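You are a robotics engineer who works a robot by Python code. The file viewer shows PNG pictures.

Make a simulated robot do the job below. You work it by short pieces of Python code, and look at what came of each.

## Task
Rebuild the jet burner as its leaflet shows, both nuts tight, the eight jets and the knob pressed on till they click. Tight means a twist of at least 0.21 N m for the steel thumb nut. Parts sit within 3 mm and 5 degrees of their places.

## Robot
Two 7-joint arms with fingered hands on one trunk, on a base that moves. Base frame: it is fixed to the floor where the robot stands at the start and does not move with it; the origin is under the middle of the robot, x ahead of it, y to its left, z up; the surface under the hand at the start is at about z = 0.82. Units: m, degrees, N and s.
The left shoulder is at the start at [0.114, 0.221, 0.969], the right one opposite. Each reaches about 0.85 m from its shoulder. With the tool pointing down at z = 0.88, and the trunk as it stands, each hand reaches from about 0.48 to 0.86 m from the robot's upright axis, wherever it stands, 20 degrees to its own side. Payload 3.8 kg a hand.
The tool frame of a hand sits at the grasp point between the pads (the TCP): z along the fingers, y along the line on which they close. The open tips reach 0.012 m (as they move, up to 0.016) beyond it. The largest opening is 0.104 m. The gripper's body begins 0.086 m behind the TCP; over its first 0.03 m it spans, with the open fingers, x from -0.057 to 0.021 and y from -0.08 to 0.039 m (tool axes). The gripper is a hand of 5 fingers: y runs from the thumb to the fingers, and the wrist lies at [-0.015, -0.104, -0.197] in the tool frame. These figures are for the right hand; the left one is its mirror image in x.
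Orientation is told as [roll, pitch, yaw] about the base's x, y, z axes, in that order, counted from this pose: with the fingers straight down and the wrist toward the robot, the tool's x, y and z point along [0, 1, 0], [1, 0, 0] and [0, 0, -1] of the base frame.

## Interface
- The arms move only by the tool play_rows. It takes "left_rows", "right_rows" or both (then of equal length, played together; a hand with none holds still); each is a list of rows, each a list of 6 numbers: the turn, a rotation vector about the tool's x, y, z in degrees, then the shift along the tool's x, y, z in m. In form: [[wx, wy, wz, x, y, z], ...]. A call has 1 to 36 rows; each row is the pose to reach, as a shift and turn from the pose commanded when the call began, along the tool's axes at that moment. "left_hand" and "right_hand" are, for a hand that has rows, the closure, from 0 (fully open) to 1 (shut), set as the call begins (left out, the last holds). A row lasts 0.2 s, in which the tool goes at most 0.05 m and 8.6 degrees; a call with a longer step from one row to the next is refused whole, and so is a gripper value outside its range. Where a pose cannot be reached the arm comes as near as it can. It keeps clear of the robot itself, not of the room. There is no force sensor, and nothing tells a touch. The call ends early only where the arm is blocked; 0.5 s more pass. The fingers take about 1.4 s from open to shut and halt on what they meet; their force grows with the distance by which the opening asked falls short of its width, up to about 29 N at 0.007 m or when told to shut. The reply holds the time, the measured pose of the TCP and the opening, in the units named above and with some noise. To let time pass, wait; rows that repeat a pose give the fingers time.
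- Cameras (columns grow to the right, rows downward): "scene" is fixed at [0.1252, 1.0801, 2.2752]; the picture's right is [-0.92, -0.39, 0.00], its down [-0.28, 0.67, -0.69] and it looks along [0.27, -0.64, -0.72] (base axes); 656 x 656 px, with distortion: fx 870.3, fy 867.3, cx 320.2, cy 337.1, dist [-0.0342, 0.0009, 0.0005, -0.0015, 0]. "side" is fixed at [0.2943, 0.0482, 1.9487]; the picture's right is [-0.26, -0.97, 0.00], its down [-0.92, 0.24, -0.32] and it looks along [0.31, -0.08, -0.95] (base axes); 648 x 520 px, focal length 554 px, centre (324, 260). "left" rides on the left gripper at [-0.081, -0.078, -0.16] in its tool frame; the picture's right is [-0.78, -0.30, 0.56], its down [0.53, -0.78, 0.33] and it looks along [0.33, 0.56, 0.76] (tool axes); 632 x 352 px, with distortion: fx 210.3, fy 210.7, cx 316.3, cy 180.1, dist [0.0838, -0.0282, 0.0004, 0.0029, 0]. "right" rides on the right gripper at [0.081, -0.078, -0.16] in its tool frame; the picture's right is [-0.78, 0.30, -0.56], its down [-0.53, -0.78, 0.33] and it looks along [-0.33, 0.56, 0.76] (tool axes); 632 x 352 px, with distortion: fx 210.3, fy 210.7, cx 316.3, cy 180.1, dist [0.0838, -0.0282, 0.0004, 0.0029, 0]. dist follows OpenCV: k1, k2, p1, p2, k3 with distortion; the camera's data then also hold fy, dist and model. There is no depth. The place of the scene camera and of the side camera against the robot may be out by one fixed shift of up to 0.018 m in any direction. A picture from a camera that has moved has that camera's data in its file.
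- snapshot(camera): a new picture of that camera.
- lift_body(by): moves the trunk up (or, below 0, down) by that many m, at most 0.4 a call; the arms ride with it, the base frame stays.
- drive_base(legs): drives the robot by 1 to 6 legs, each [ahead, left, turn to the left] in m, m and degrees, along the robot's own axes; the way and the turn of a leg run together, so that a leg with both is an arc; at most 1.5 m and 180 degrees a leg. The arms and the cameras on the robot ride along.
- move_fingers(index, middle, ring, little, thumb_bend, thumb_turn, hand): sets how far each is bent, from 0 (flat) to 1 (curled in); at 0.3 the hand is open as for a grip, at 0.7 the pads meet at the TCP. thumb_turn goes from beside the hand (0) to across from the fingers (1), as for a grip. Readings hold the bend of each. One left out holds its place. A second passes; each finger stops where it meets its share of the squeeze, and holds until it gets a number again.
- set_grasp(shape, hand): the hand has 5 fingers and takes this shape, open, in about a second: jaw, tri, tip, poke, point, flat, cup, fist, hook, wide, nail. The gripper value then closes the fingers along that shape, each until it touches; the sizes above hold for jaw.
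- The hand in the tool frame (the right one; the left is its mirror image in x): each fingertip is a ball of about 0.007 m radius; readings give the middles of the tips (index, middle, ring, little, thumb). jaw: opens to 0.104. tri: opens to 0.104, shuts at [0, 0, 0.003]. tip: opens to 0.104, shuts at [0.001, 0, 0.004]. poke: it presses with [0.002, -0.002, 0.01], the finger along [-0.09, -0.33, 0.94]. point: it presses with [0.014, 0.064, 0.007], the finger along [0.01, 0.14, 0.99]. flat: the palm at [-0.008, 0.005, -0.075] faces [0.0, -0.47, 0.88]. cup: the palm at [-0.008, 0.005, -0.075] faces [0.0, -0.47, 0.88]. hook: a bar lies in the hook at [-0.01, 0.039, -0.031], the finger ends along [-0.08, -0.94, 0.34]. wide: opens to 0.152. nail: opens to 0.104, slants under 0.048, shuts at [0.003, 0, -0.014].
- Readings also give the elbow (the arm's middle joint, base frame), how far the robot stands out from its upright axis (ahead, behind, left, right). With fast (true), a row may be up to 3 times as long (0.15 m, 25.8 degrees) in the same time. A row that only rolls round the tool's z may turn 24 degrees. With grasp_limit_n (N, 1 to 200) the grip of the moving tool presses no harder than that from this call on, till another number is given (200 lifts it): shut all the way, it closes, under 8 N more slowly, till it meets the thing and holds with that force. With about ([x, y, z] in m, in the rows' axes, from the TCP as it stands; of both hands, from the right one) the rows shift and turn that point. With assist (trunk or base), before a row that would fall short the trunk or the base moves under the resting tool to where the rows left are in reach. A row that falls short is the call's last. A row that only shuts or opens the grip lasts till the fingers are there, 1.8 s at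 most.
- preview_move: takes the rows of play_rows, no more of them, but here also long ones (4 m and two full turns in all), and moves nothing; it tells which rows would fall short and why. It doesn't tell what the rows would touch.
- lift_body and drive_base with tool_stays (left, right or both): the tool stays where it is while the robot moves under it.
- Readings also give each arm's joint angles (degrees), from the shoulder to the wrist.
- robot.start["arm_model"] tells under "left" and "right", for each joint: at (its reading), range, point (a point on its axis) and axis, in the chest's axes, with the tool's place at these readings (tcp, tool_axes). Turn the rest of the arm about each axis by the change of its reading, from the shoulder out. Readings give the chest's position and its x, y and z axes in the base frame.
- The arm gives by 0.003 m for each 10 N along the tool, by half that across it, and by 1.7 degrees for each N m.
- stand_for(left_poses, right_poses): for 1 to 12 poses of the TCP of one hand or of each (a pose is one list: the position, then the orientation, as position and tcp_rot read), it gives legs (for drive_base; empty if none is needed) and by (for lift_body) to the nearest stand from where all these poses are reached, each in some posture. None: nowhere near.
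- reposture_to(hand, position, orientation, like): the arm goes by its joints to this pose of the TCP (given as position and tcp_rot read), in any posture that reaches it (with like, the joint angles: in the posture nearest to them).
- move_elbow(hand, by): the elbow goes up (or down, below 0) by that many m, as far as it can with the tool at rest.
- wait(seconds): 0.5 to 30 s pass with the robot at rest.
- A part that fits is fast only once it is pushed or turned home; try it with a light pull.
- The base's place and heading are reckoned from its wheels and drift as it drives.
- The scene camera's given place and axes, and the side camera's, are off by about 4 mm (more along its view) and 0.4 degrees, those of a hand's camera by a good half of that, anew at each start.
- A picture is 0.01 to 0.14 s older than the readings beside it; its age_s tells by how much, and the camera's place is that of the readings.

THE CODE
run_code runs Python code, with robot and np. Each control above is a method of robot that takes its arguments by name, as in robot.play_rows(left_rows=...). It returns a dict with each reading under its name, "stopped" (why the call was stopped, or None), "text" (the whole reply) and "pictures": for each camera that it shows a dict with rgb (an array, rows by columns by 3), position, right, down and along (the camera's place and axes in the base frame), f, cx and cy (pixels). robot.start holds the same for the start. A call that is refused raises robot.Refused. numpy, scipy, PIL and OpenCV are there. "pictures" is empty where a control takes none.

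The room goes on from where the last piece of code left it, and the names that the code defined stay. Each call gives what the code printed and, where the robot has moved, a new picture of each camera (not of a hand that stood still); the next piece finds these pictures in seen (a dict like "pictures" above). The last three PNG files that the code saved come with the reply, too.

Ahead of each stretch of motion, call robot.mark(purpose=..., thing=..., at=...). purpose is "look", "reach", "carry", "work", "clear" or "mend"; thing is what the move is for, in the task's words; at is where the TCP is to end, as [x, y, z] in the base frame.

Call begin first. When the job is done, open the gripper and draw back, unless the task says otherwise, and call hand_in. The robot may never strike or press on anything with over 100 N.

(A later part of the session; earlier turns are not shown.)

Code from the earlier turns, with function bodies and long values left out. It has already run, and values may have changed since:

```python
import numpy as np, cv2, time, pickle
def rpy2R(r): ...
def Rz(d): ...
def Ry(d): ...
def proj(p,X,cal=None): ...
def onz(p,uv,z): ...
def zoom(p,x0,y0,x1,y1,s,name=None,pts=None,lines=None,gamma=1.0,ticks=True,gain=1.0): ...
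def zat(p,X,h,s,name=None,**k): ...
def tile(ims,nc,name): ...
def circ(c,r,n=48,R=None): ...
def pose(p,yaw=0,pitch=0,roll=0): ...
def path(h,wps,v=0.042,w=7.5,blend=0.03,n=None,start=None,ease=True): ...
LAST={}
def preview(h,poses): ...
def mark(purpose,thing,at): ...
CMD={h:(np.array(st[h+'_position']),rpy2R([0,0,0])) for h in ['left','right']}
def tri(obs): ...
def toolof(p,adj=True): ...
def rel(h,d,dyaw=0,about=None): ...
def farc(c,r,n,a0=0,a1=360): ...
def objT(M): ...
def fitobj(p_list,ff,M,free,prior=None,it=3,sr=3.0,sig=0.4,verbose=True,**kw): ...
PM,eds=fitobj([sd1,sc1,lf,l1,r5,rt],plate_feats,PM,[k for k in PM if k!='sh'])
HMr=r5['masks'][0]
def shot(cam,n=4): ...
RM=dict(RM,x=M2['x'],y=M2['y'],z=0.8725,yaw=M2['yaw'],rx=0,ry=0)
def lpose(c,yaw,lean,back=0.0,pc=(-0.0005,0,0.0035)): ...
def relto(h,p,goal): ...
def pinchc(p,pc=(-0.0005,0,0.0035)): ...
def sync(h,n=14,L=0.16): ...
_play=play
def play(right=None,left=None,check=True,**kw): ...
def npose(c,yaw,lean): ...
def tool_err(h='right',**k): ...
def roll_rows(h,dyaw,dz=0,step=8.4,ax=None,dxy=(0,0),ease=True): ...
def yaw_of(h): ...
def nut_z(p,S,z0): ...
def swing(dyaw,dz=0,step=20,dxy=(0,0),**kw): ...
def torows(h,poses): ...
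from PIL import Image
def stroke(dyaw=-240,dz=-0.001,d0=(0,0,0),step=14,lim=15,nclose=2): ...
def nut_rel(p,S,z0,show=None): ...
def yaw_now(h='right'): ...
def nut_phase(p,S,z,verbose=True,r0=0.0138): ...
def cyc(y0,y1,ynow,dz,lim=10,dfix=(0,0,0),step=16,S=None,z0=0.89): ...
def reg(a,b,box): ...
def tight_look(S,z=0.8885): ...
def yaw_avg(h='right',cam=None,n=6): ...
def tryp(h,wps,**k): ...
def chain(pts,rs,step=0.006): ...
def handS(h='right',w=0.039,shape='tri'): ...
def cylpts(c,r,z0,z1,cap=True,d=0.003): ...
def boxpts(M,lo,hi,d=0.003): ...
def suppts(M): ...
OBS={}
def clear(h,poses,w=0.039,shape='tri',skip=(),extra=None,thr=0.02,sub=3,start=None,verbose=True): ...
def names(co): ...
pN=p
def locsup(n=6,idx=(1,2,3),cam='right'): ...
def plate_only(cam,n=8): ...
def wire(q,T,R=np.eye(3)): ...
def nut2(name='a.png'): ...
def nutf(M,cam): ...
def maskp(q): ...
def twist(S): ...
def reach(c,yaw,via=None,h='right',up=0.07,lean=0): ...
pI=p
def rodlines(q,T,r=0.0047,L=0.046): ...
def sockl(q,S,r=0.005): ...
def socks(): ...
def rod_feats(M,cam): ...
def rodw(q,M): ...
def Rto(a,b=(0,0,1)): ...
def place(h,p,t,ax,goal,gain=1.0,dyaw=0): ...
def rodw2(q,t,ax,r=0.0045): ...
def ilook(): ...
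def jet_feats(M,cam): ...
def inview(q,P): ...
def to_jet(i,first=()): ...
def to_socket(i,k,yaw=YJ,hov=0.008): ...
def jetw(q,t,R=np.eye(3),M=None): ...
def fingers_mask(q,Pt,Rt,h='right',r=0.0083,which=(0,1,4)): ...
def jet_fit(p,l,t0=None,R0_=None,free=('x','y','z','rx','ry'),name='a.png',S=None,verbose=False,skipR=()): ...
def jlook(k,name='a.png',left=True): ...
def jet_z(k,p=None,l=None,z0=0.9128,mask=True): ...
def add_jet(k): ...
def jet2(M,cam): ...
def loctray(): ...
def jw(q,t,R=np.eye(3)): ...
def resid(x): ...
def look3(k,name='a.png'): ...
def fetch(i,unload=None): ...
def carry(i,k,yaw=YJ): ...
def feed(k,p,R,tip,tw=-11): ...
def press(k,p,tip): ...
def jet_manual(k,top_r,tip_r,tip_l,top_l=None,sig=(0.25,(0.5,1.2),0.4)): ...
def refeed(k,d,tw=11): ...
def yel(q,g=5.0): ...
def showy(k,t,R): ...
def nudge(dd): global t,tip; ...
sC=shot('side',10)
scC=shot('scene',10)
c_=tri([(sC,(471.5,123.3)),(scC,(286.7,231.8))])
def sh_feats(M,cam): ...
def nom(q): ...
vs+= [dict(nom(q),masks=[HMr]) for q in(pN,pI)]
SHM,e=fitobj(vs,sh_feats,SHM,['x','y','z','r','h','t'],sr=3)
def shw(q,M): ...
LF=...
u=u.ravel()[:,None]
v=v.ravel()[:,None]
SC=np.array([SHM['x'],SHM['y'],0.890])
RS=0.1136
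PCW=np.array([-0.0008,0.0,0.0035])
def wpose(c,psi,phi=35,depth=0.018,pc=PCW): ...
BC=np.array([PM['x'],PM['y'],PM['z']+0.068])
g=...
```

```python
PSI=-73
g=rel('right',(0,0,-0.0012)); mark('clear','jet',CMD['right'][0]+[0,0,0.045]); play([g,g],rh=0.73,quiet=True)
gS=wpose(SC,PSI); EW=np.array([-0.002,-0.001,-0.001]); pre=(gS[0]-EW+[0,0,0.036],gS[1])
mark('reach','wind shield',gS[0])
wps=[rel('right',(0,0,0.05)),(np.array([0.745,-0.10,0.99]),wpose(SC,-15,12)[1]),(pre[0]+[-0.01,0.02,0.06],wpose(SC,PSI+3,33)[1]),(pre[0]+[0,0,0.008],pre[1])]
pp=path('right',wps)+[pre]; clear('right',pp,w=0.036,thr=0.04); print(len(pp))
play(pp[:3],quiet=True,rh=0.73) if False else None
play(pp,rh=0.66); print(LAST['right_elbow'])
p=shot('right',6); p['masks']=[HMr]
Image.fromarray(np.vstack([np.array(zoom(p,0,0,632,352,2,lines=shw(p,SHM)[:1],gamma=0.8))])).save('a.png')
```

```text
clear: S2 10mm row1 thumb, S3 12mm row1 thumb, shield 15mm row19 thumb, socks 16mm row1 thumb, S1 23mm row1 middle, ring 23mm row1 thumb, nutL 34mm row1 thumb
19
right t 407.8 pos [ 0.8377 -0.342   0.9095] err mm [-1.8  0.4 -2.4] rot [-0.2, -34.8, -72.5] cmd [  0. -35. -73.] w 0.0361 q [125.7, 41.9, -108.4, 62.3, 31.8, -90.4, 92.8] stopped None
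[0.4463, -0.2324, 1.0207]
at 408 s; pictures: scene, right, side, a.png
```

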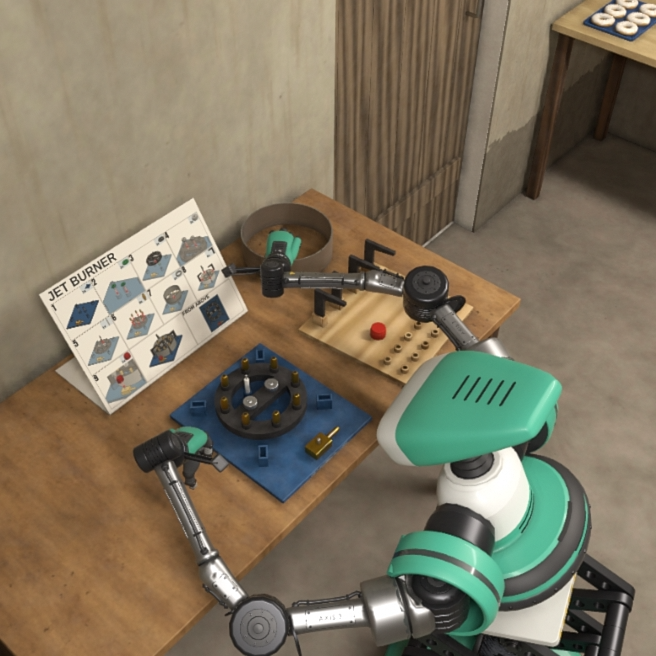

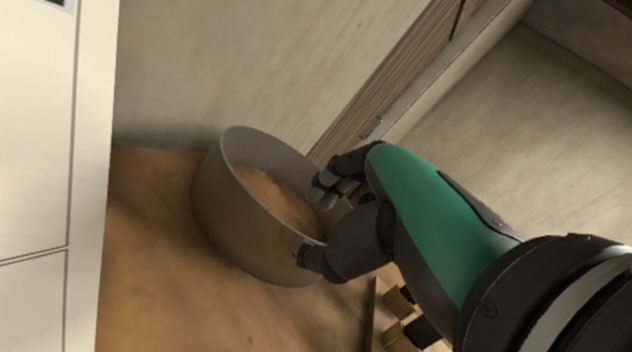

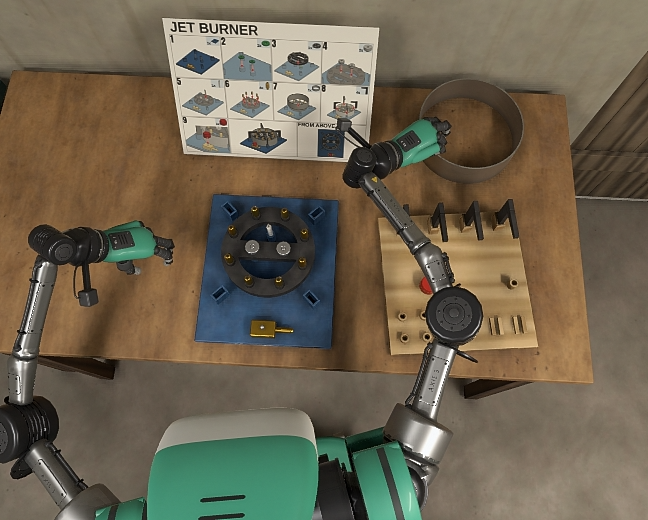

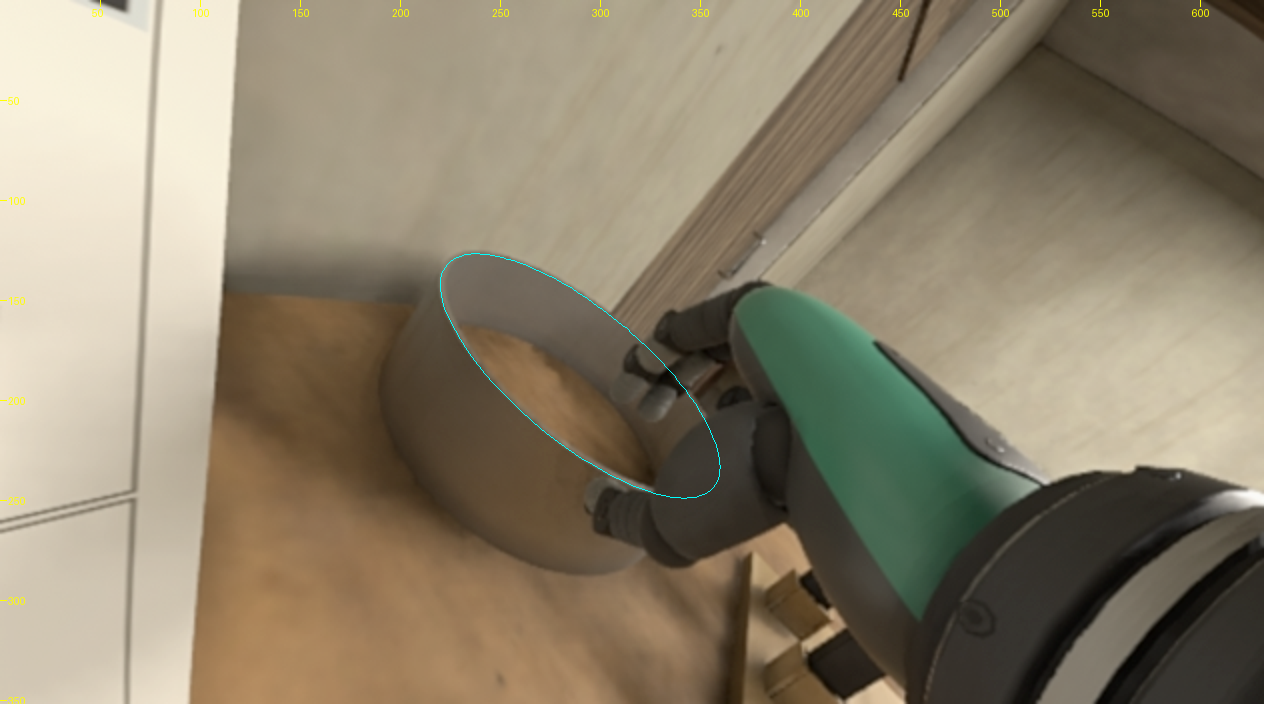

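```python
def fmaskR(q):
    Pt,Rt=toolof(q); return fingers_mask(q,Pt,Rt,r=0.010)
def sh_rel(p,M0,free=('x','y','z'),**k):
    v=dict(p); v.pop('ch',None); v['masks']=[HMr]+fmaskR(p)
    M,e=fitobj([v],sh_feats,dict(M0),list(free),sr=3,**k); return M
M=sh_rel(p,SHM); c_=objT(M)[0]; print((c_-SC)*1e3,'err',(toolof(p)[0]-CMD['right'][0])*1e3)
g=relto('right',p,wpose(c_,PSI)); print(g[0]-CMD['right'][0])
pp=path('right',[g],v=0.012); play(pp); print(LAST['right_elbow'])
p=shot('right',6); M=sh_rel(p,M); c_=objT(M)[0]; Pt,Rt=toolof(p)
F=(np.array(LAST['right_fingertips'])+[-0.0009,0,0])@Rt.T+Pt
for i in(0,1,4): print(i,'radial %.1f depth %.1f'%((np.hypot(*(F[i]-c_)[:2])-RS)*1e3,(c_[2]-F[i][2])*1e3))
zoom(p,170,90,390,310,5,'a.png',lines=shw(p,M),gamma=0.7)
```

```text
{'x': (0.8707, 0.0002), 'y': (-0.4559, 0.0003), 'z': (0.8903, 0.0003)} n 106 med 0.26
[ 0.1391 -1.6821  0.2932] err [-1.9484 -0.9914 -1.9352]
[ 0.0001 -0.0017 -0.0348]
right t 409.2 pos [ 0.8415 -0.343   0.8767] err mm [ 2.   1.1 -0.4] rot [-0.2, -34.8, -72.5] cmd [  0. -35. -73.] w 0.0361 q [122.2, 41.5, -109.5, 61.6, 31.3, -88.8, 96.3] stopped None
[0.4478, -0.231, 1.0096]
{'x': (0.8707, 0.0003), 'y': (-0.4554, 0.0004), 'z': (0.8912, 0.0002)} n 93 med 0.33
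0 radial -21.2 depth 3.5
1 radial -21.4 depth 4.3
4 radial 20.3 depth 31.6
at 409 s; pictures: scene, right, side, a.png
```

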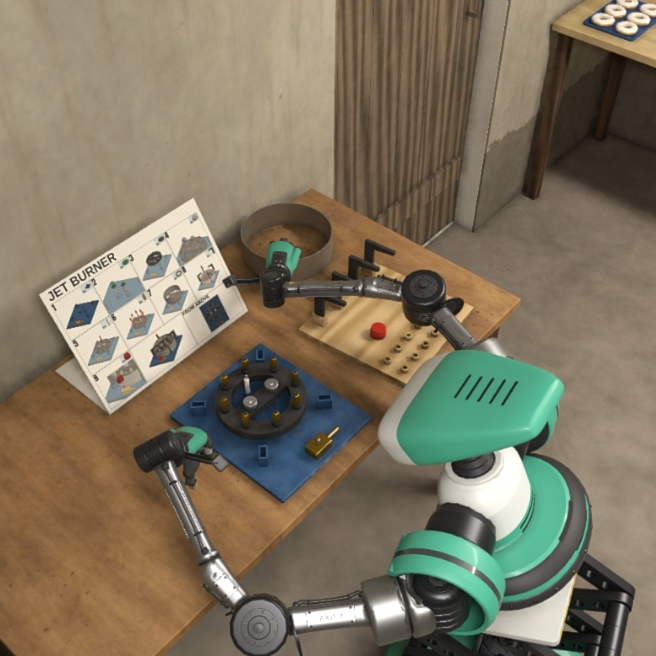

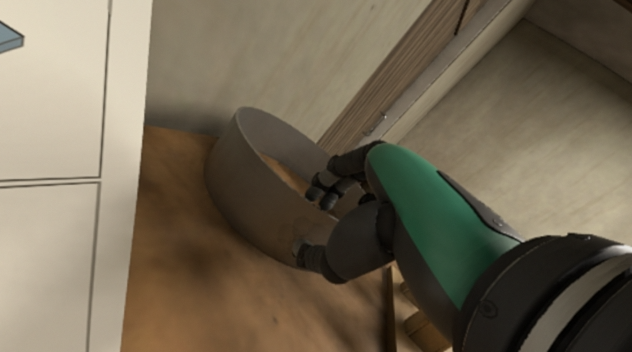

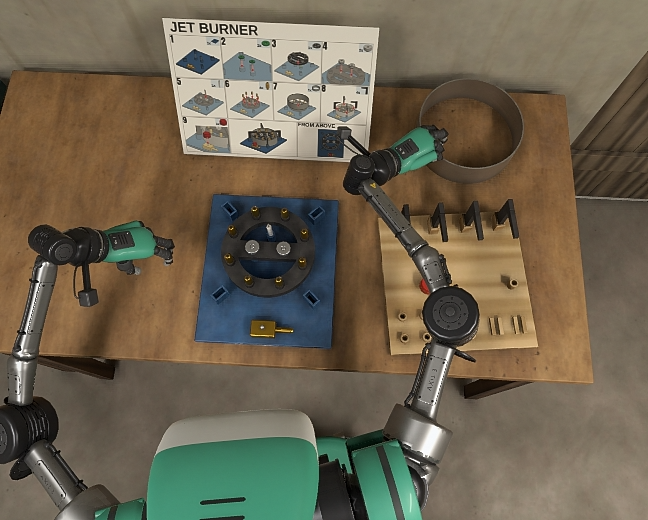

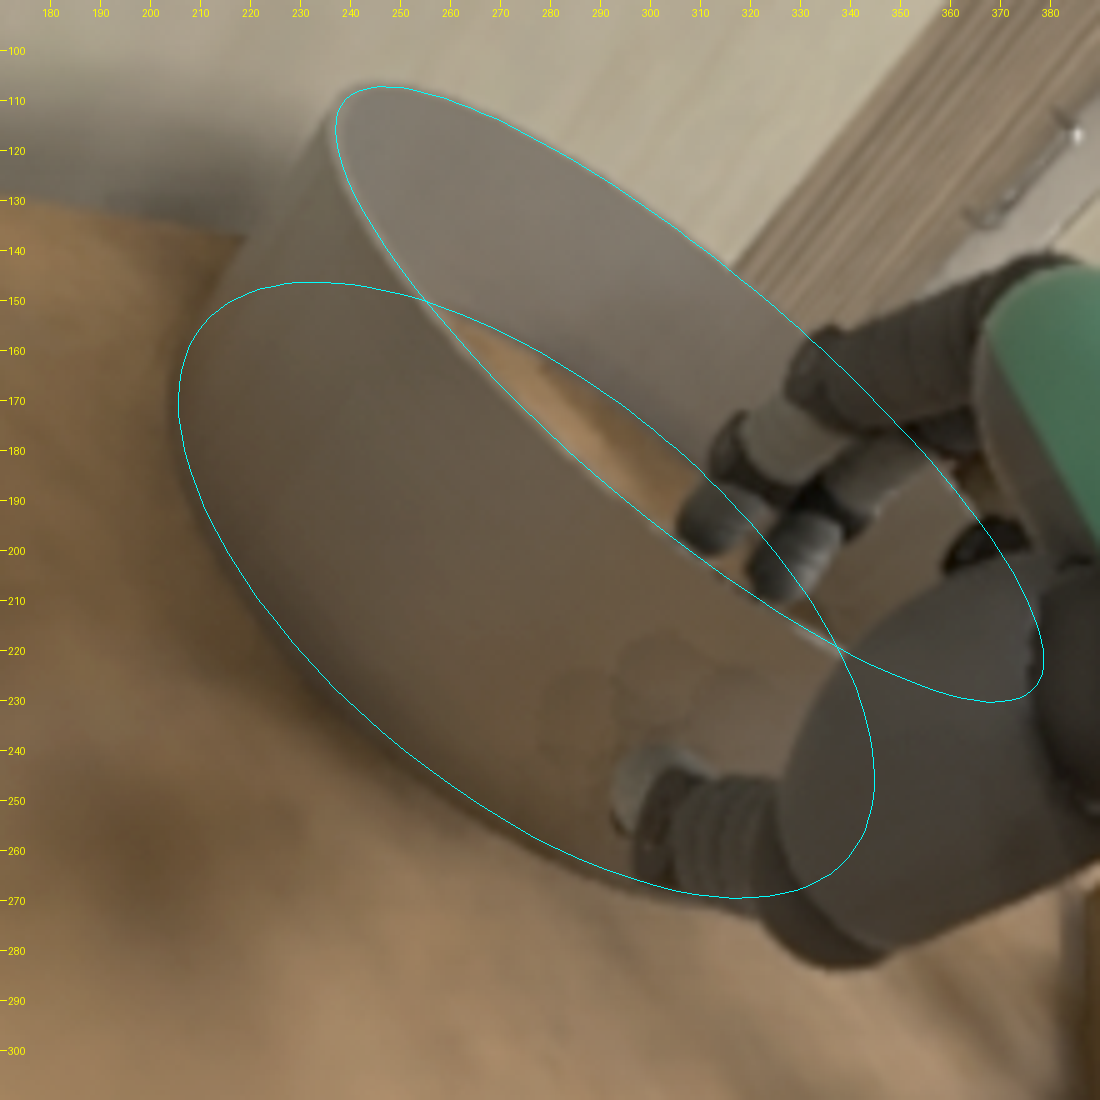

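```python
import inspect, time
from PIL import Image
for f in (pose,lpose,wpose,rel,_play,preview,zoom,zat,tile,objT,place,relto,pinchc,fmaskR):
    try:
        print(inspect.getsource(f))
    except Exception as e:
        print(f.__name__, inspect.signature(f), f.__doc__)
ps={c:shot(c) for c in('scene','side','right','left')}
print(ps['right'].keys())
Image.fromarray(np.clip(ps['side']['rgb'],0,255).astype('uint8')).resize((1296,1040),Image.LANCZOS).save('a.png')
Image.fromarray(np.clip(ps['right']['rgb'],0,255).astype('uint8')).resize((1264,704),Image.LANCZOS).save('b.png')
Image.fromarray(np.clip(ps['scene']['rgb'],0,255).astype('uint8')).resize((1312,1312),Image.LANCZOS).save('c.png')
print(SHM,SC,BC,PSI)
```

```text
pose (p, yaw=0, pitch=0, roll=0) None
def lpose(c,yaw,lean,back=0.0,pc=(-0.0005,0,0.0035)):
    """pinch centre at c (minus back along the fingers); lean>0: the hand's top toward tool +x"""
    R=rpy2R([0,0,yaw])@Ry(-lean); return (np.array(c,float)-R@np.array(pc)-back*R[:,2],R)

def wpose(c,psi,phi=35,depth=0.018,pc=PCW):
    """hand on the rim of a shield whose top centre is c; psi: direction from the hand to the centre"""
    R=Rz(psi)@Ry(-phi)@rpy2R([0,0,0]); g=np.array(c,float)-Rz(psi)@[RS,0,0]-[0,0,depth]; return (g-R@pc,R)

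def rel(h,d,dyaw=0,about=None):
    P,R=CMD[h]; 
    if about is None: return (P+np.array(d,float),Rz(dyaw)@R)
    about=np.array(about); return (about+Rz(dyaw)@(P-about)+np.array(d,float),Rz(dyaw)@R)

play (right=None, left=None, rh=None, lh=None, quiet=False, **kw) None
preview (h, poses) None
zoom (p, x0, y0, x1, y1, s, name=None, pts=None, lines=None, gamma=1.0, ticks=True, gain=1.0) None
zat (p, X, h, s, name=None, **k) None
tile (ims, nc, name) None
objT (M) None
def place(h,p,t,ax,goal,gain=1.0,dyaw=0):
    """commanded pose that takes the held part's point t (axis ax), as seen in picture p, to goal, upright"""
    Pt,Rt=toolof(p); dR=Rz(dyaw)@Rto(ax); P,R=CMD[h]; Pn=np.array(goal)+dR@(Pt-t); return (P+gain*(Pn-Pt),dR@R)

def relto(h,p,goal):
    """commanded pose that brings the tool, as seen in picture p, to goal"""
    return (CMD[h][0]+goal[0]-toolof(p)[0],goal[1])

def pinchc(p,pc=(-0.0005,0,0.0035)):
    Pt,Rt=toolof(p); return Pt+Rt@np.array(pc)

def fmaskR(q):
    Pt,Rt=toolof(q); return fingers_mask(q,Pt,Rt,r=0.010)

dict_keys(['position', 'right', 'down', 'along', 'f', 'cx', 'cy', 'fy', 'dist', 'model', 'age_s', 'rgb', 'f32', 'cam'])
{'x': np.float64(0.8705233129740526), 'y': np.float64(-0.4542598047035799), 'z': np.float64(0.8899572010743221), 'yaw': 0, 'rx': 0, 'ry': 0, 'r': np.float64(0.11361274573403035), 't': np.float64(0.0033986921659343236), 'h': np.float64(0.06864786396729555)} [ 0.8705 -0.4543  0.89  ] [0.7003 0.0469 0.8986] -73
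at 409 s; pictures: a.png, b.png, c.png
```

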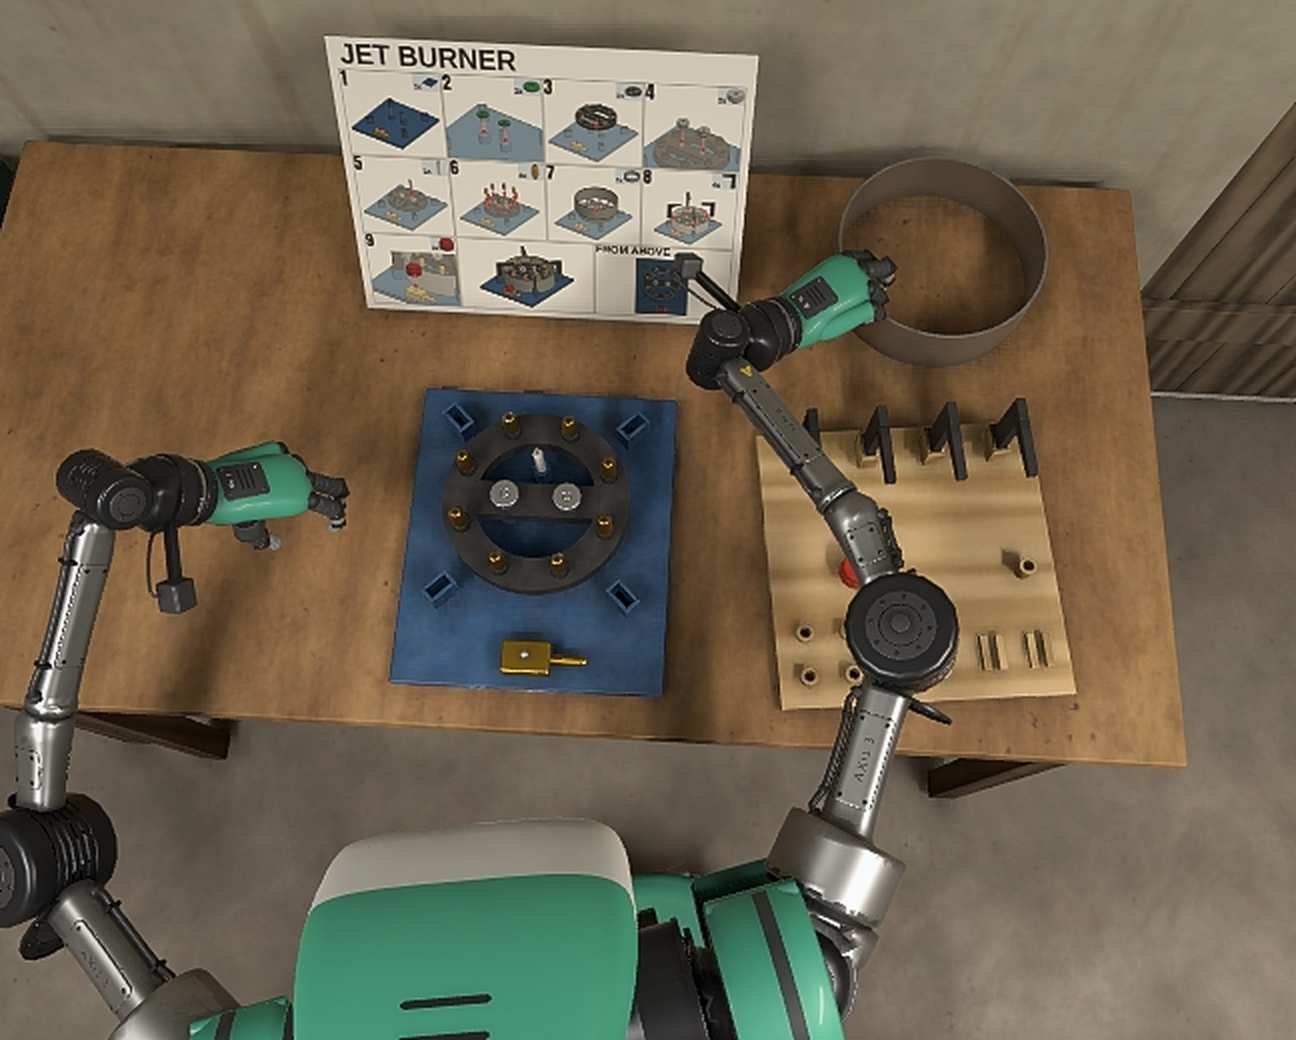

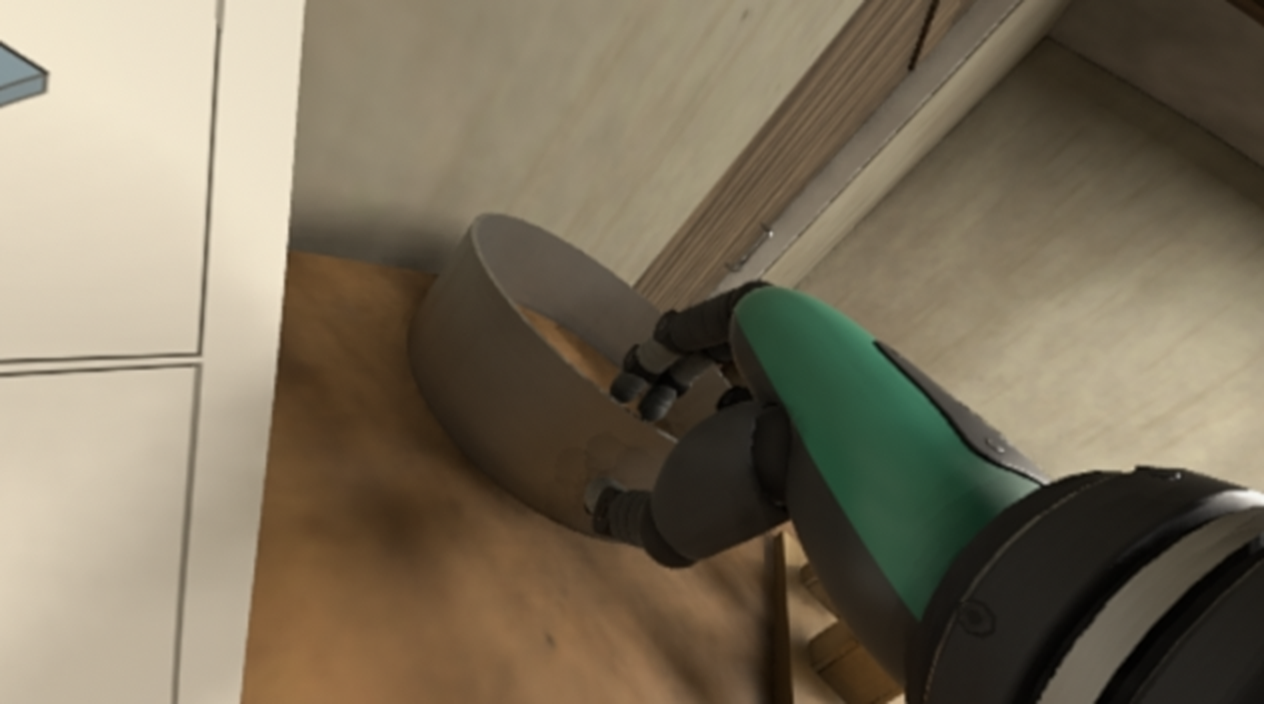

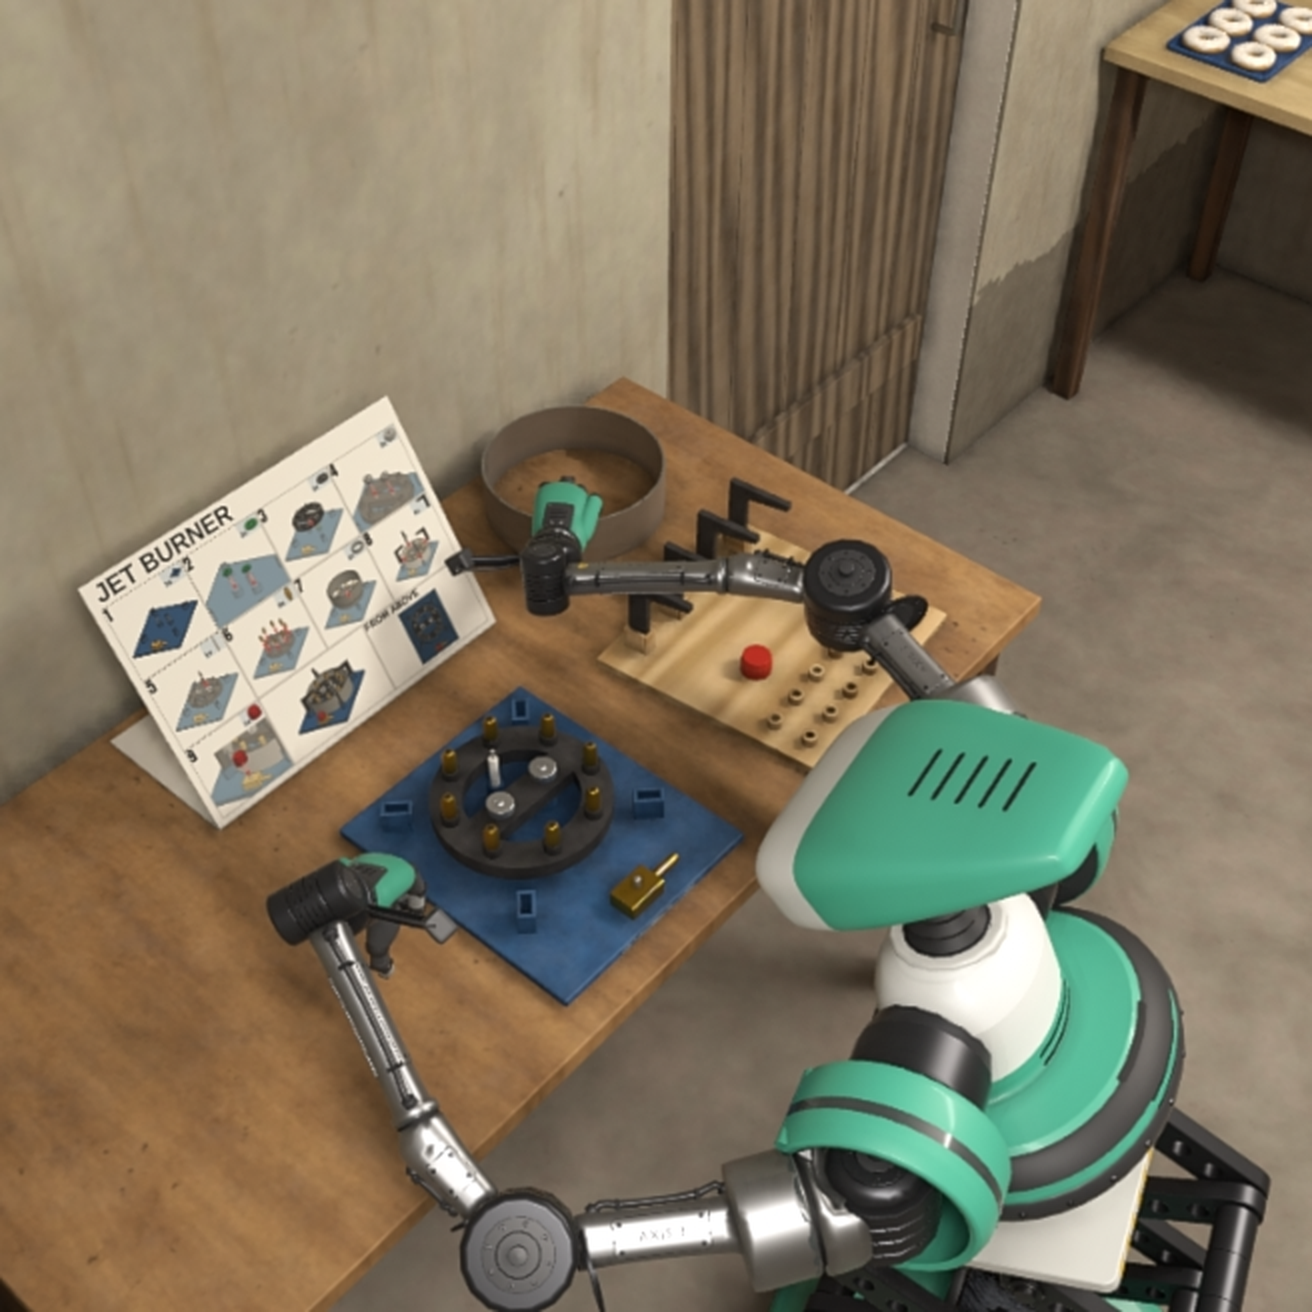

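```python
p0=ps['right']; M0=sh_rel(p0,SHM,free=('x','y','z','rx','ry')); print({k:round(float(v),4) for k,v in M0.items()})
mark('reach','wind shield',CMD['right'][0])
r=play(right=[CMD['right']],rh=0.965,grasp_limit_n=200)
p1=shot('right'); M1=sh_rel(p1,M0,free=('x','y','z','rx','ry')); print({k:round(float(v),4) for k,v in M1.items()})
print(LAST['right_width'],LAST['right_fingertips'],LAST['right_position'],LAST['right_tcp_rot'])
zoom(p1,180,90,420,300,5,'a.png',lines=shw(p1,M1),gamma=0.7)
zoom(p1,180,90,420,300,5,'b.png',gamma=0.7)
```

```text
{'x': (0.8702, 0.0003), 'y': (-0.4548, 0.0005), 'z': (0.892, 0.0004), 'rx': (-0.1543, 0.0705), 'ry': (0.3797, 0.2104)} n 94 med 0.28
{'x': 0.8702, 'y': -0.4548, 'z': 0.892, 'yaw': 0.0, 'rx': -0.1543, 'ry': 0.3797, 'r': 0.1136, 't': 0.0034, 'h': 0.0686}
right t 411.3 pos [ 0.8402 -0.3447  0.8761] err mm [ 0.7 -0.6 -1. ] rot [-0.2, -34.6, -72.5] cmd [  0. -35. -73.] w 0.0051 q [122.1, 41.5, -109.4, 61.4, 31.4, -88.7, 96.3] stopped None
{'x': (0.8703, 0.0002), 'y': (-0.4559, 0.0004), 'z': (0.8902, 0.0003), 'rx': (0.0247, 0.0728), 'ry': (0.1831, 0.1912)} n 103 med 0.24
{'x': 0.8703, 'y': -0.4559, 'z': 0.8902, 'yaw': 0.0, 'rx': 0.0247, 'ry': 0.1831, 'r': 0.1136, 't': 0.0034, 'h': 0.0686}
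0.0051 [[0.0077, 0.0057, 0.0029], [-0.0092, 0.0064, 0.0031], [-0.0251, -0.0072, -0.0589], [-0.0362, -0.0083, -0.0657], [0.0003, -0.0098, 0.0022]] [0.841, -0.3422, 0.8761] [-0.2, -34.6, -72.5]
at 411 s; pictures: scene, right, side, a.png, b.png
```

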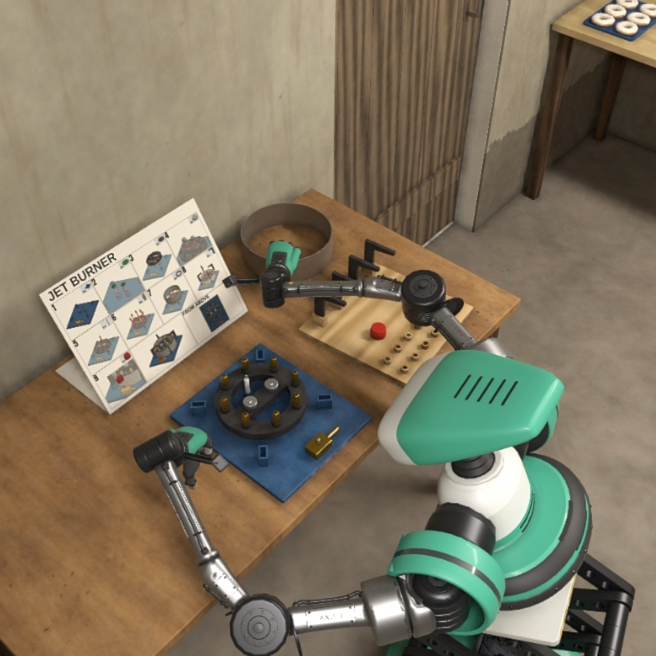

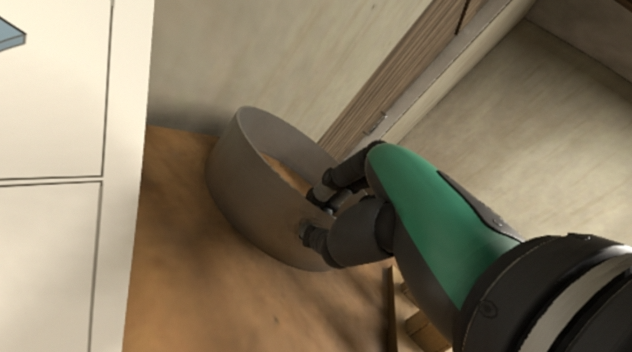

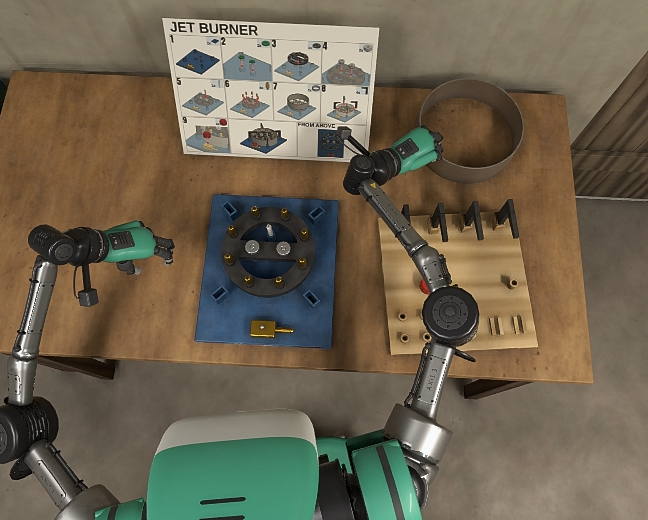

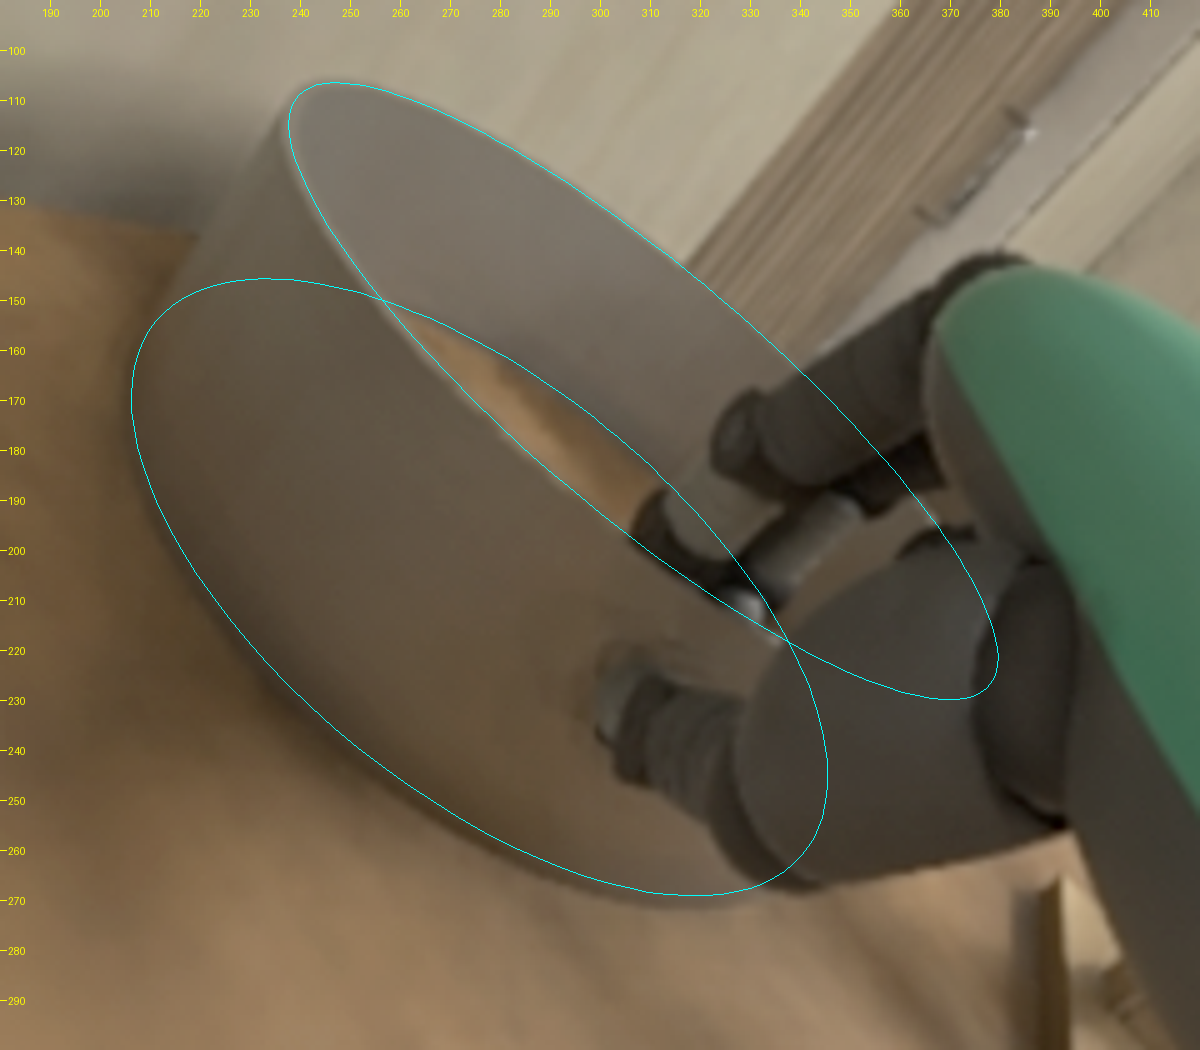

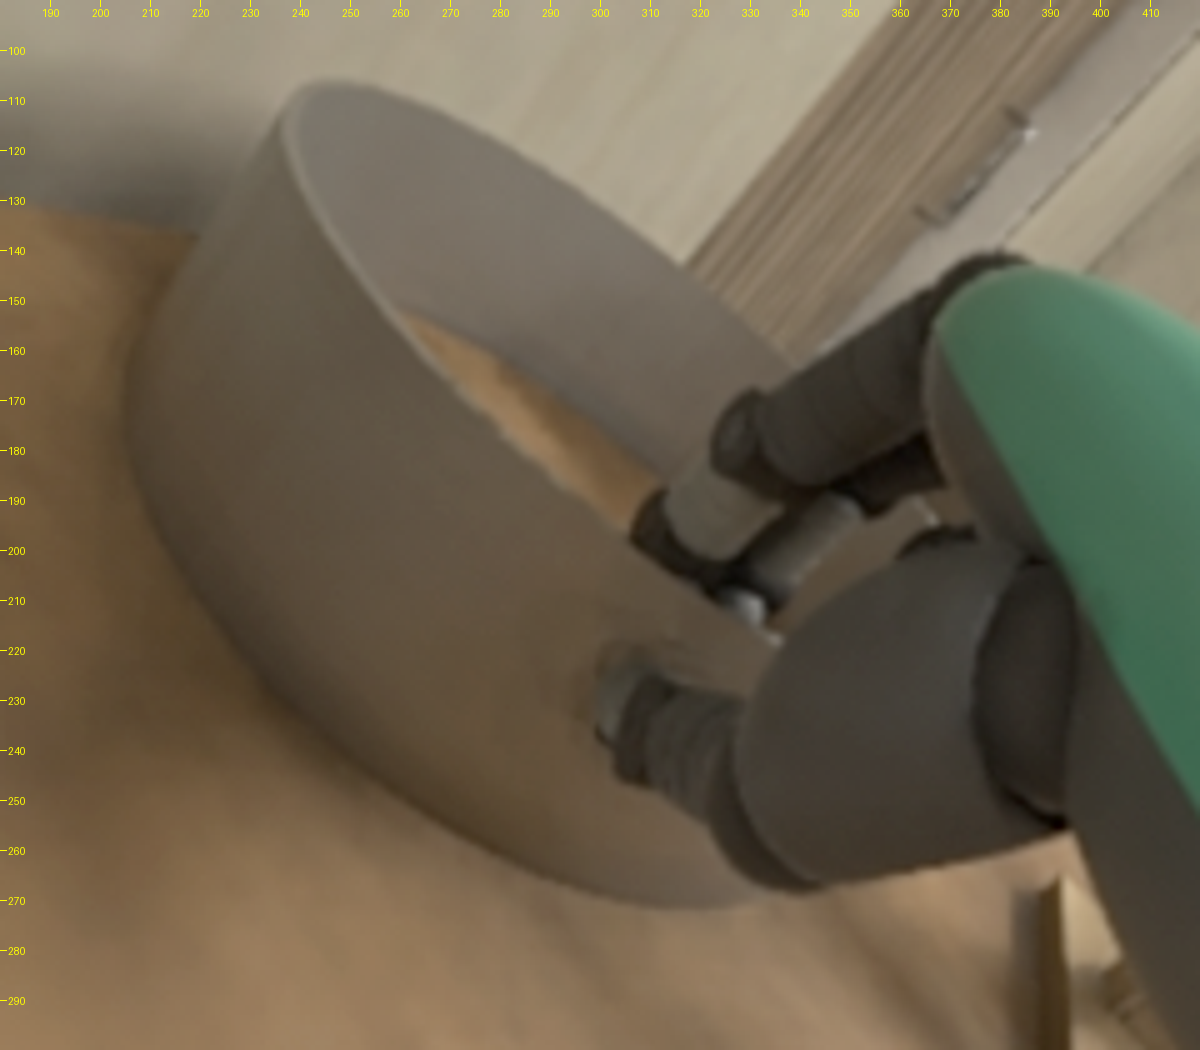

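```python
P,R=CMD['right']
mark('carry','wind shield',P+[0,0,0.012])
r=play(right=[(P,R),(P,R),(P+[0,0,0.003],R),(P+[0,0,0.007],R),(P+[0,0,0.012],R)],rh=1.0,grasp_limit_n=200)
p2=shot('right'); Mg=dict(M1); Mg['z']+=0.008
M2=sh_rel(p2,Mg,free=('x','y','z','rx','ry')); print({k:round(float(v),4) for k,v in M2.items()})
print(LAST['right_width'],LAST['right_fingertips'],LAST['right_position'],LAST['right_tcp_rot'])
zoom(p2,180,70,420,300,4,'a.png',lines=shw(p2,M2),gamma=0.7)
s=shot('scene'); zoom(s,220,180,360,300,7,'b.png',gamma=0.8)
```

```text
right t 413.5 pos [ 0.8395 -0.3421  0.8874] err mm [-0.   2.  -1.7] rot [0.0, -35.0, -72.6] cmd [  0. -35. -73.] w 0.0018 q [123.2, 41.8, -108.9, 62.2, 31.1, -89.5, 95.4] stopped None
{'x': (0.8702, 0.0002), 'y': (-0.4519, 0.0004), 'z': (0.896, 0.0003), 'rx': (2.9206, 0.0731), 'ry': (1.0689, 0.1839)} n 102 med 0.32
{'x': 0.8702, 'y': -0.4519, 'z': 0.896, 'yaw': 0.0, 'rx': 2.9206, 'ry': 1.0689, 'r': 0.1136, 't': 0.0034, 'h': 0.0686}
0.0018 [[0.0075, 0.0054, 0.0029], [-0.0098, 0.0051, 0.0047], [-0.0244, -0.005, -0.0642], [-0.0366, -0.006, -0.0696], [0.0, -0.0081, 0.0025]] [0.8403, -0.3396, 0.8874] [0.0, -35.0, -72.6]
at 414 s; pictures: scene, right, side, a.png, b.png
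```

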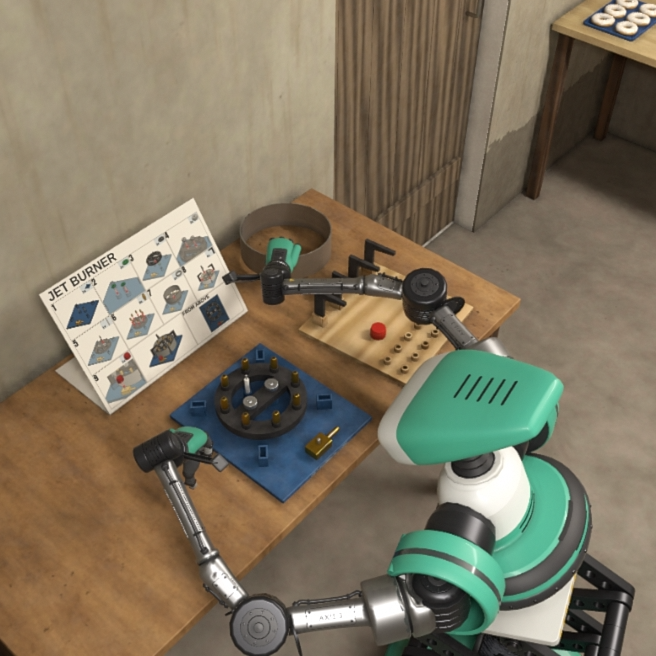

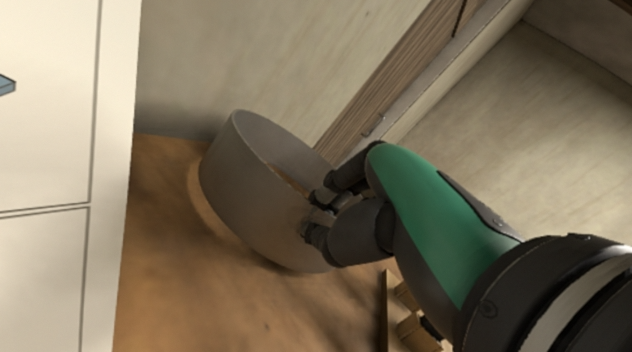

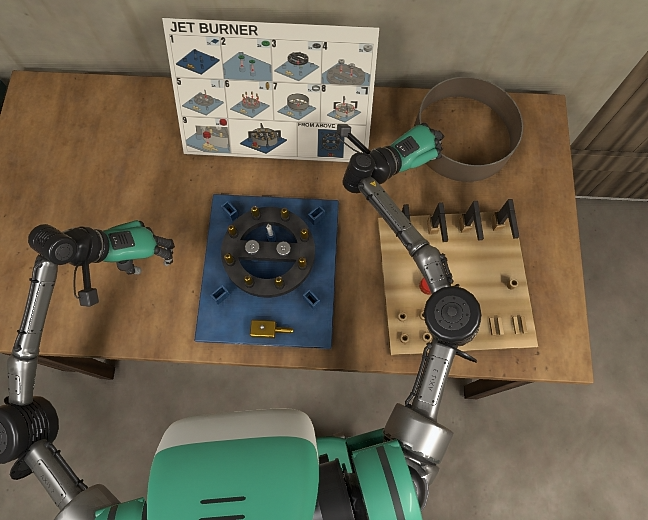

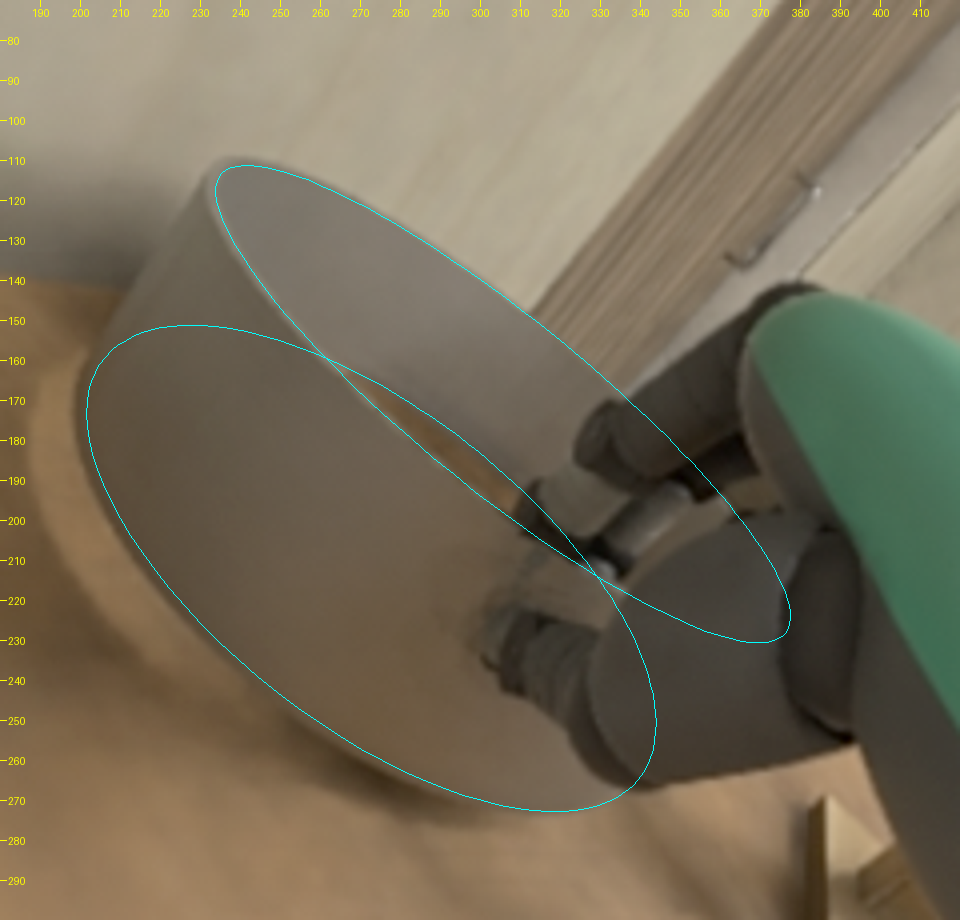

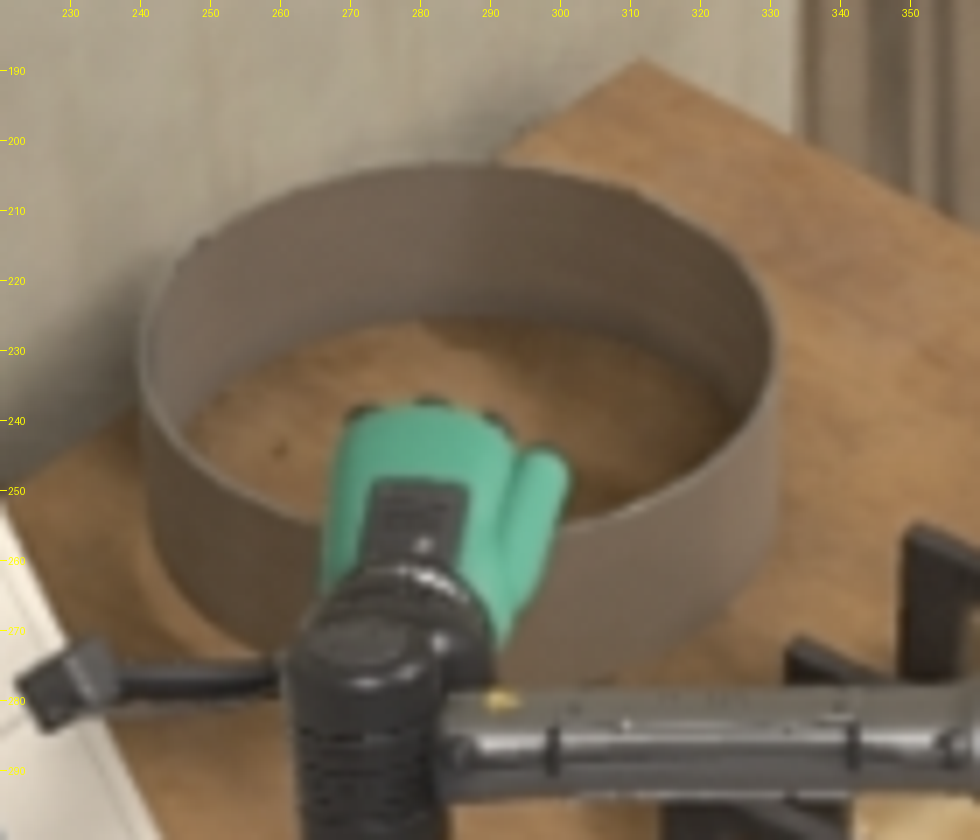

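```python
c=SC+[0,0,0.022]
g=wpose(c,PSI,phi=42)
off=CMD['right'][0]-wpose(SC+[0,0,0.012],PSI)[0]; print(off)
g=(g[0]+off,g[1])
pp=path('right',[g],v=0.004,w=2.0); print(len(pp),preview('right',pp)[:200]); clear('right',pp,w=0.003,skip=('shield',),thr=0.05)
mark('carry','wind shield',g[0])
r=play(right=pp)
p3=shot('right'); Mg=dict(M2); Mg['z']+=0.008
best=None
for rx in(-2,0,2,4,6):
    Mg.update(rx=rx*0.956,ry=rx*0.29,z=0.9115-0.1136*np.radians(rx))
    print(rx,end=' '); M3=sh_rel(p3,Mg,free=('x','y','z','rx','ry'))
print(LAST['right_width'],LAST['right_fingertips'],LAST['right_position'],LAST['right_tcp_rot'])
zoom(p3,180,70,420,300,4,'a.png',lines=shw(p3,M3),gamma=0.7)
s=shot('scene'); zoom(s,220,180,360,300,7,'b.png',gamma=0.8)
```

```text
[ 0.0021 -0.0007  0.0022]
5 every row is in reach
right fingertips at the last pose, as now bent (base frame): [[0.849, -0.343, 0.9], [0.833, -0.349, 0.899], [0.803, -0.303, 0.943], [0.79, -0.303, 0.946], [0.839, -0.336, 0.892]]
clear: table 42mm row1 thumb, SU0 45mm row4 body
right t 415.0 pos [ 0.8392 -0.3419  0.8973] err mm [-0.2  1.9 -1.5] rot [-0.1, -41.7, -72.5] cmd [  0. -42. -73.] w 0.0006 q [123.2, 41.7, -111.1, 64.5, 25.4, -91.6, 98.1] stopped None
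-2 {'x': (0.8721, 0.0006), 'y': (-0.4525, 0.0007), 'z': (0.9163, 0.0003), 'rx': (-1.9557, 0.0692), 'ry': (5.009, 0.2119)} n 56 med 0.14
0 {'x': (0.8745, 0.0005), 'y': (-0.4454, 0.0006), 'z': (0.9173, 0.0003), 'rx': (-1.3111, 0.0888), 'ry': (4.932, 0.2534)} n 56 med 0.29
2 {'x': (0.8728, 0.0006), 'y': (-0.4479, 0.0007), 'z': (0.9148, 0.0003), 'rx': (-0.3664, 0.0861), 'ry': (2.78, 0.2545)} n 51 med 0.33
4 {'x': (0.8698, 0.0006), 'y': (-0.4437, 0.001), 'z': (0.9106, 0.0009), 'rx': (2.5498, 0.2477), 'ry': (7.2538, 0.5149)} n 30 med 0.4
6 {'x': (0.8709, 0.0009), 'y': (-0.4487, 0.0009), 'z': (0.9033, 0.0007), 'rx': (5.2443, 0.176), 'ry': (6.1936, 0.4439)} n 31 med 0.34
0.0006 [[0.0097, 0.003, 0.0031], [-0.0083, 0.0069, 0.005], [-0.0255, -0.0051, -0.0651], [-0.0357, -0.0049, -0.0701], [-0.0009, -0.0074, 0.0005]] [0.84, -0.3394, 0.8973] [-0.1, -41.7, -72.5]
at 415 s; pictures: scene, right, side, a.png, b.png
```

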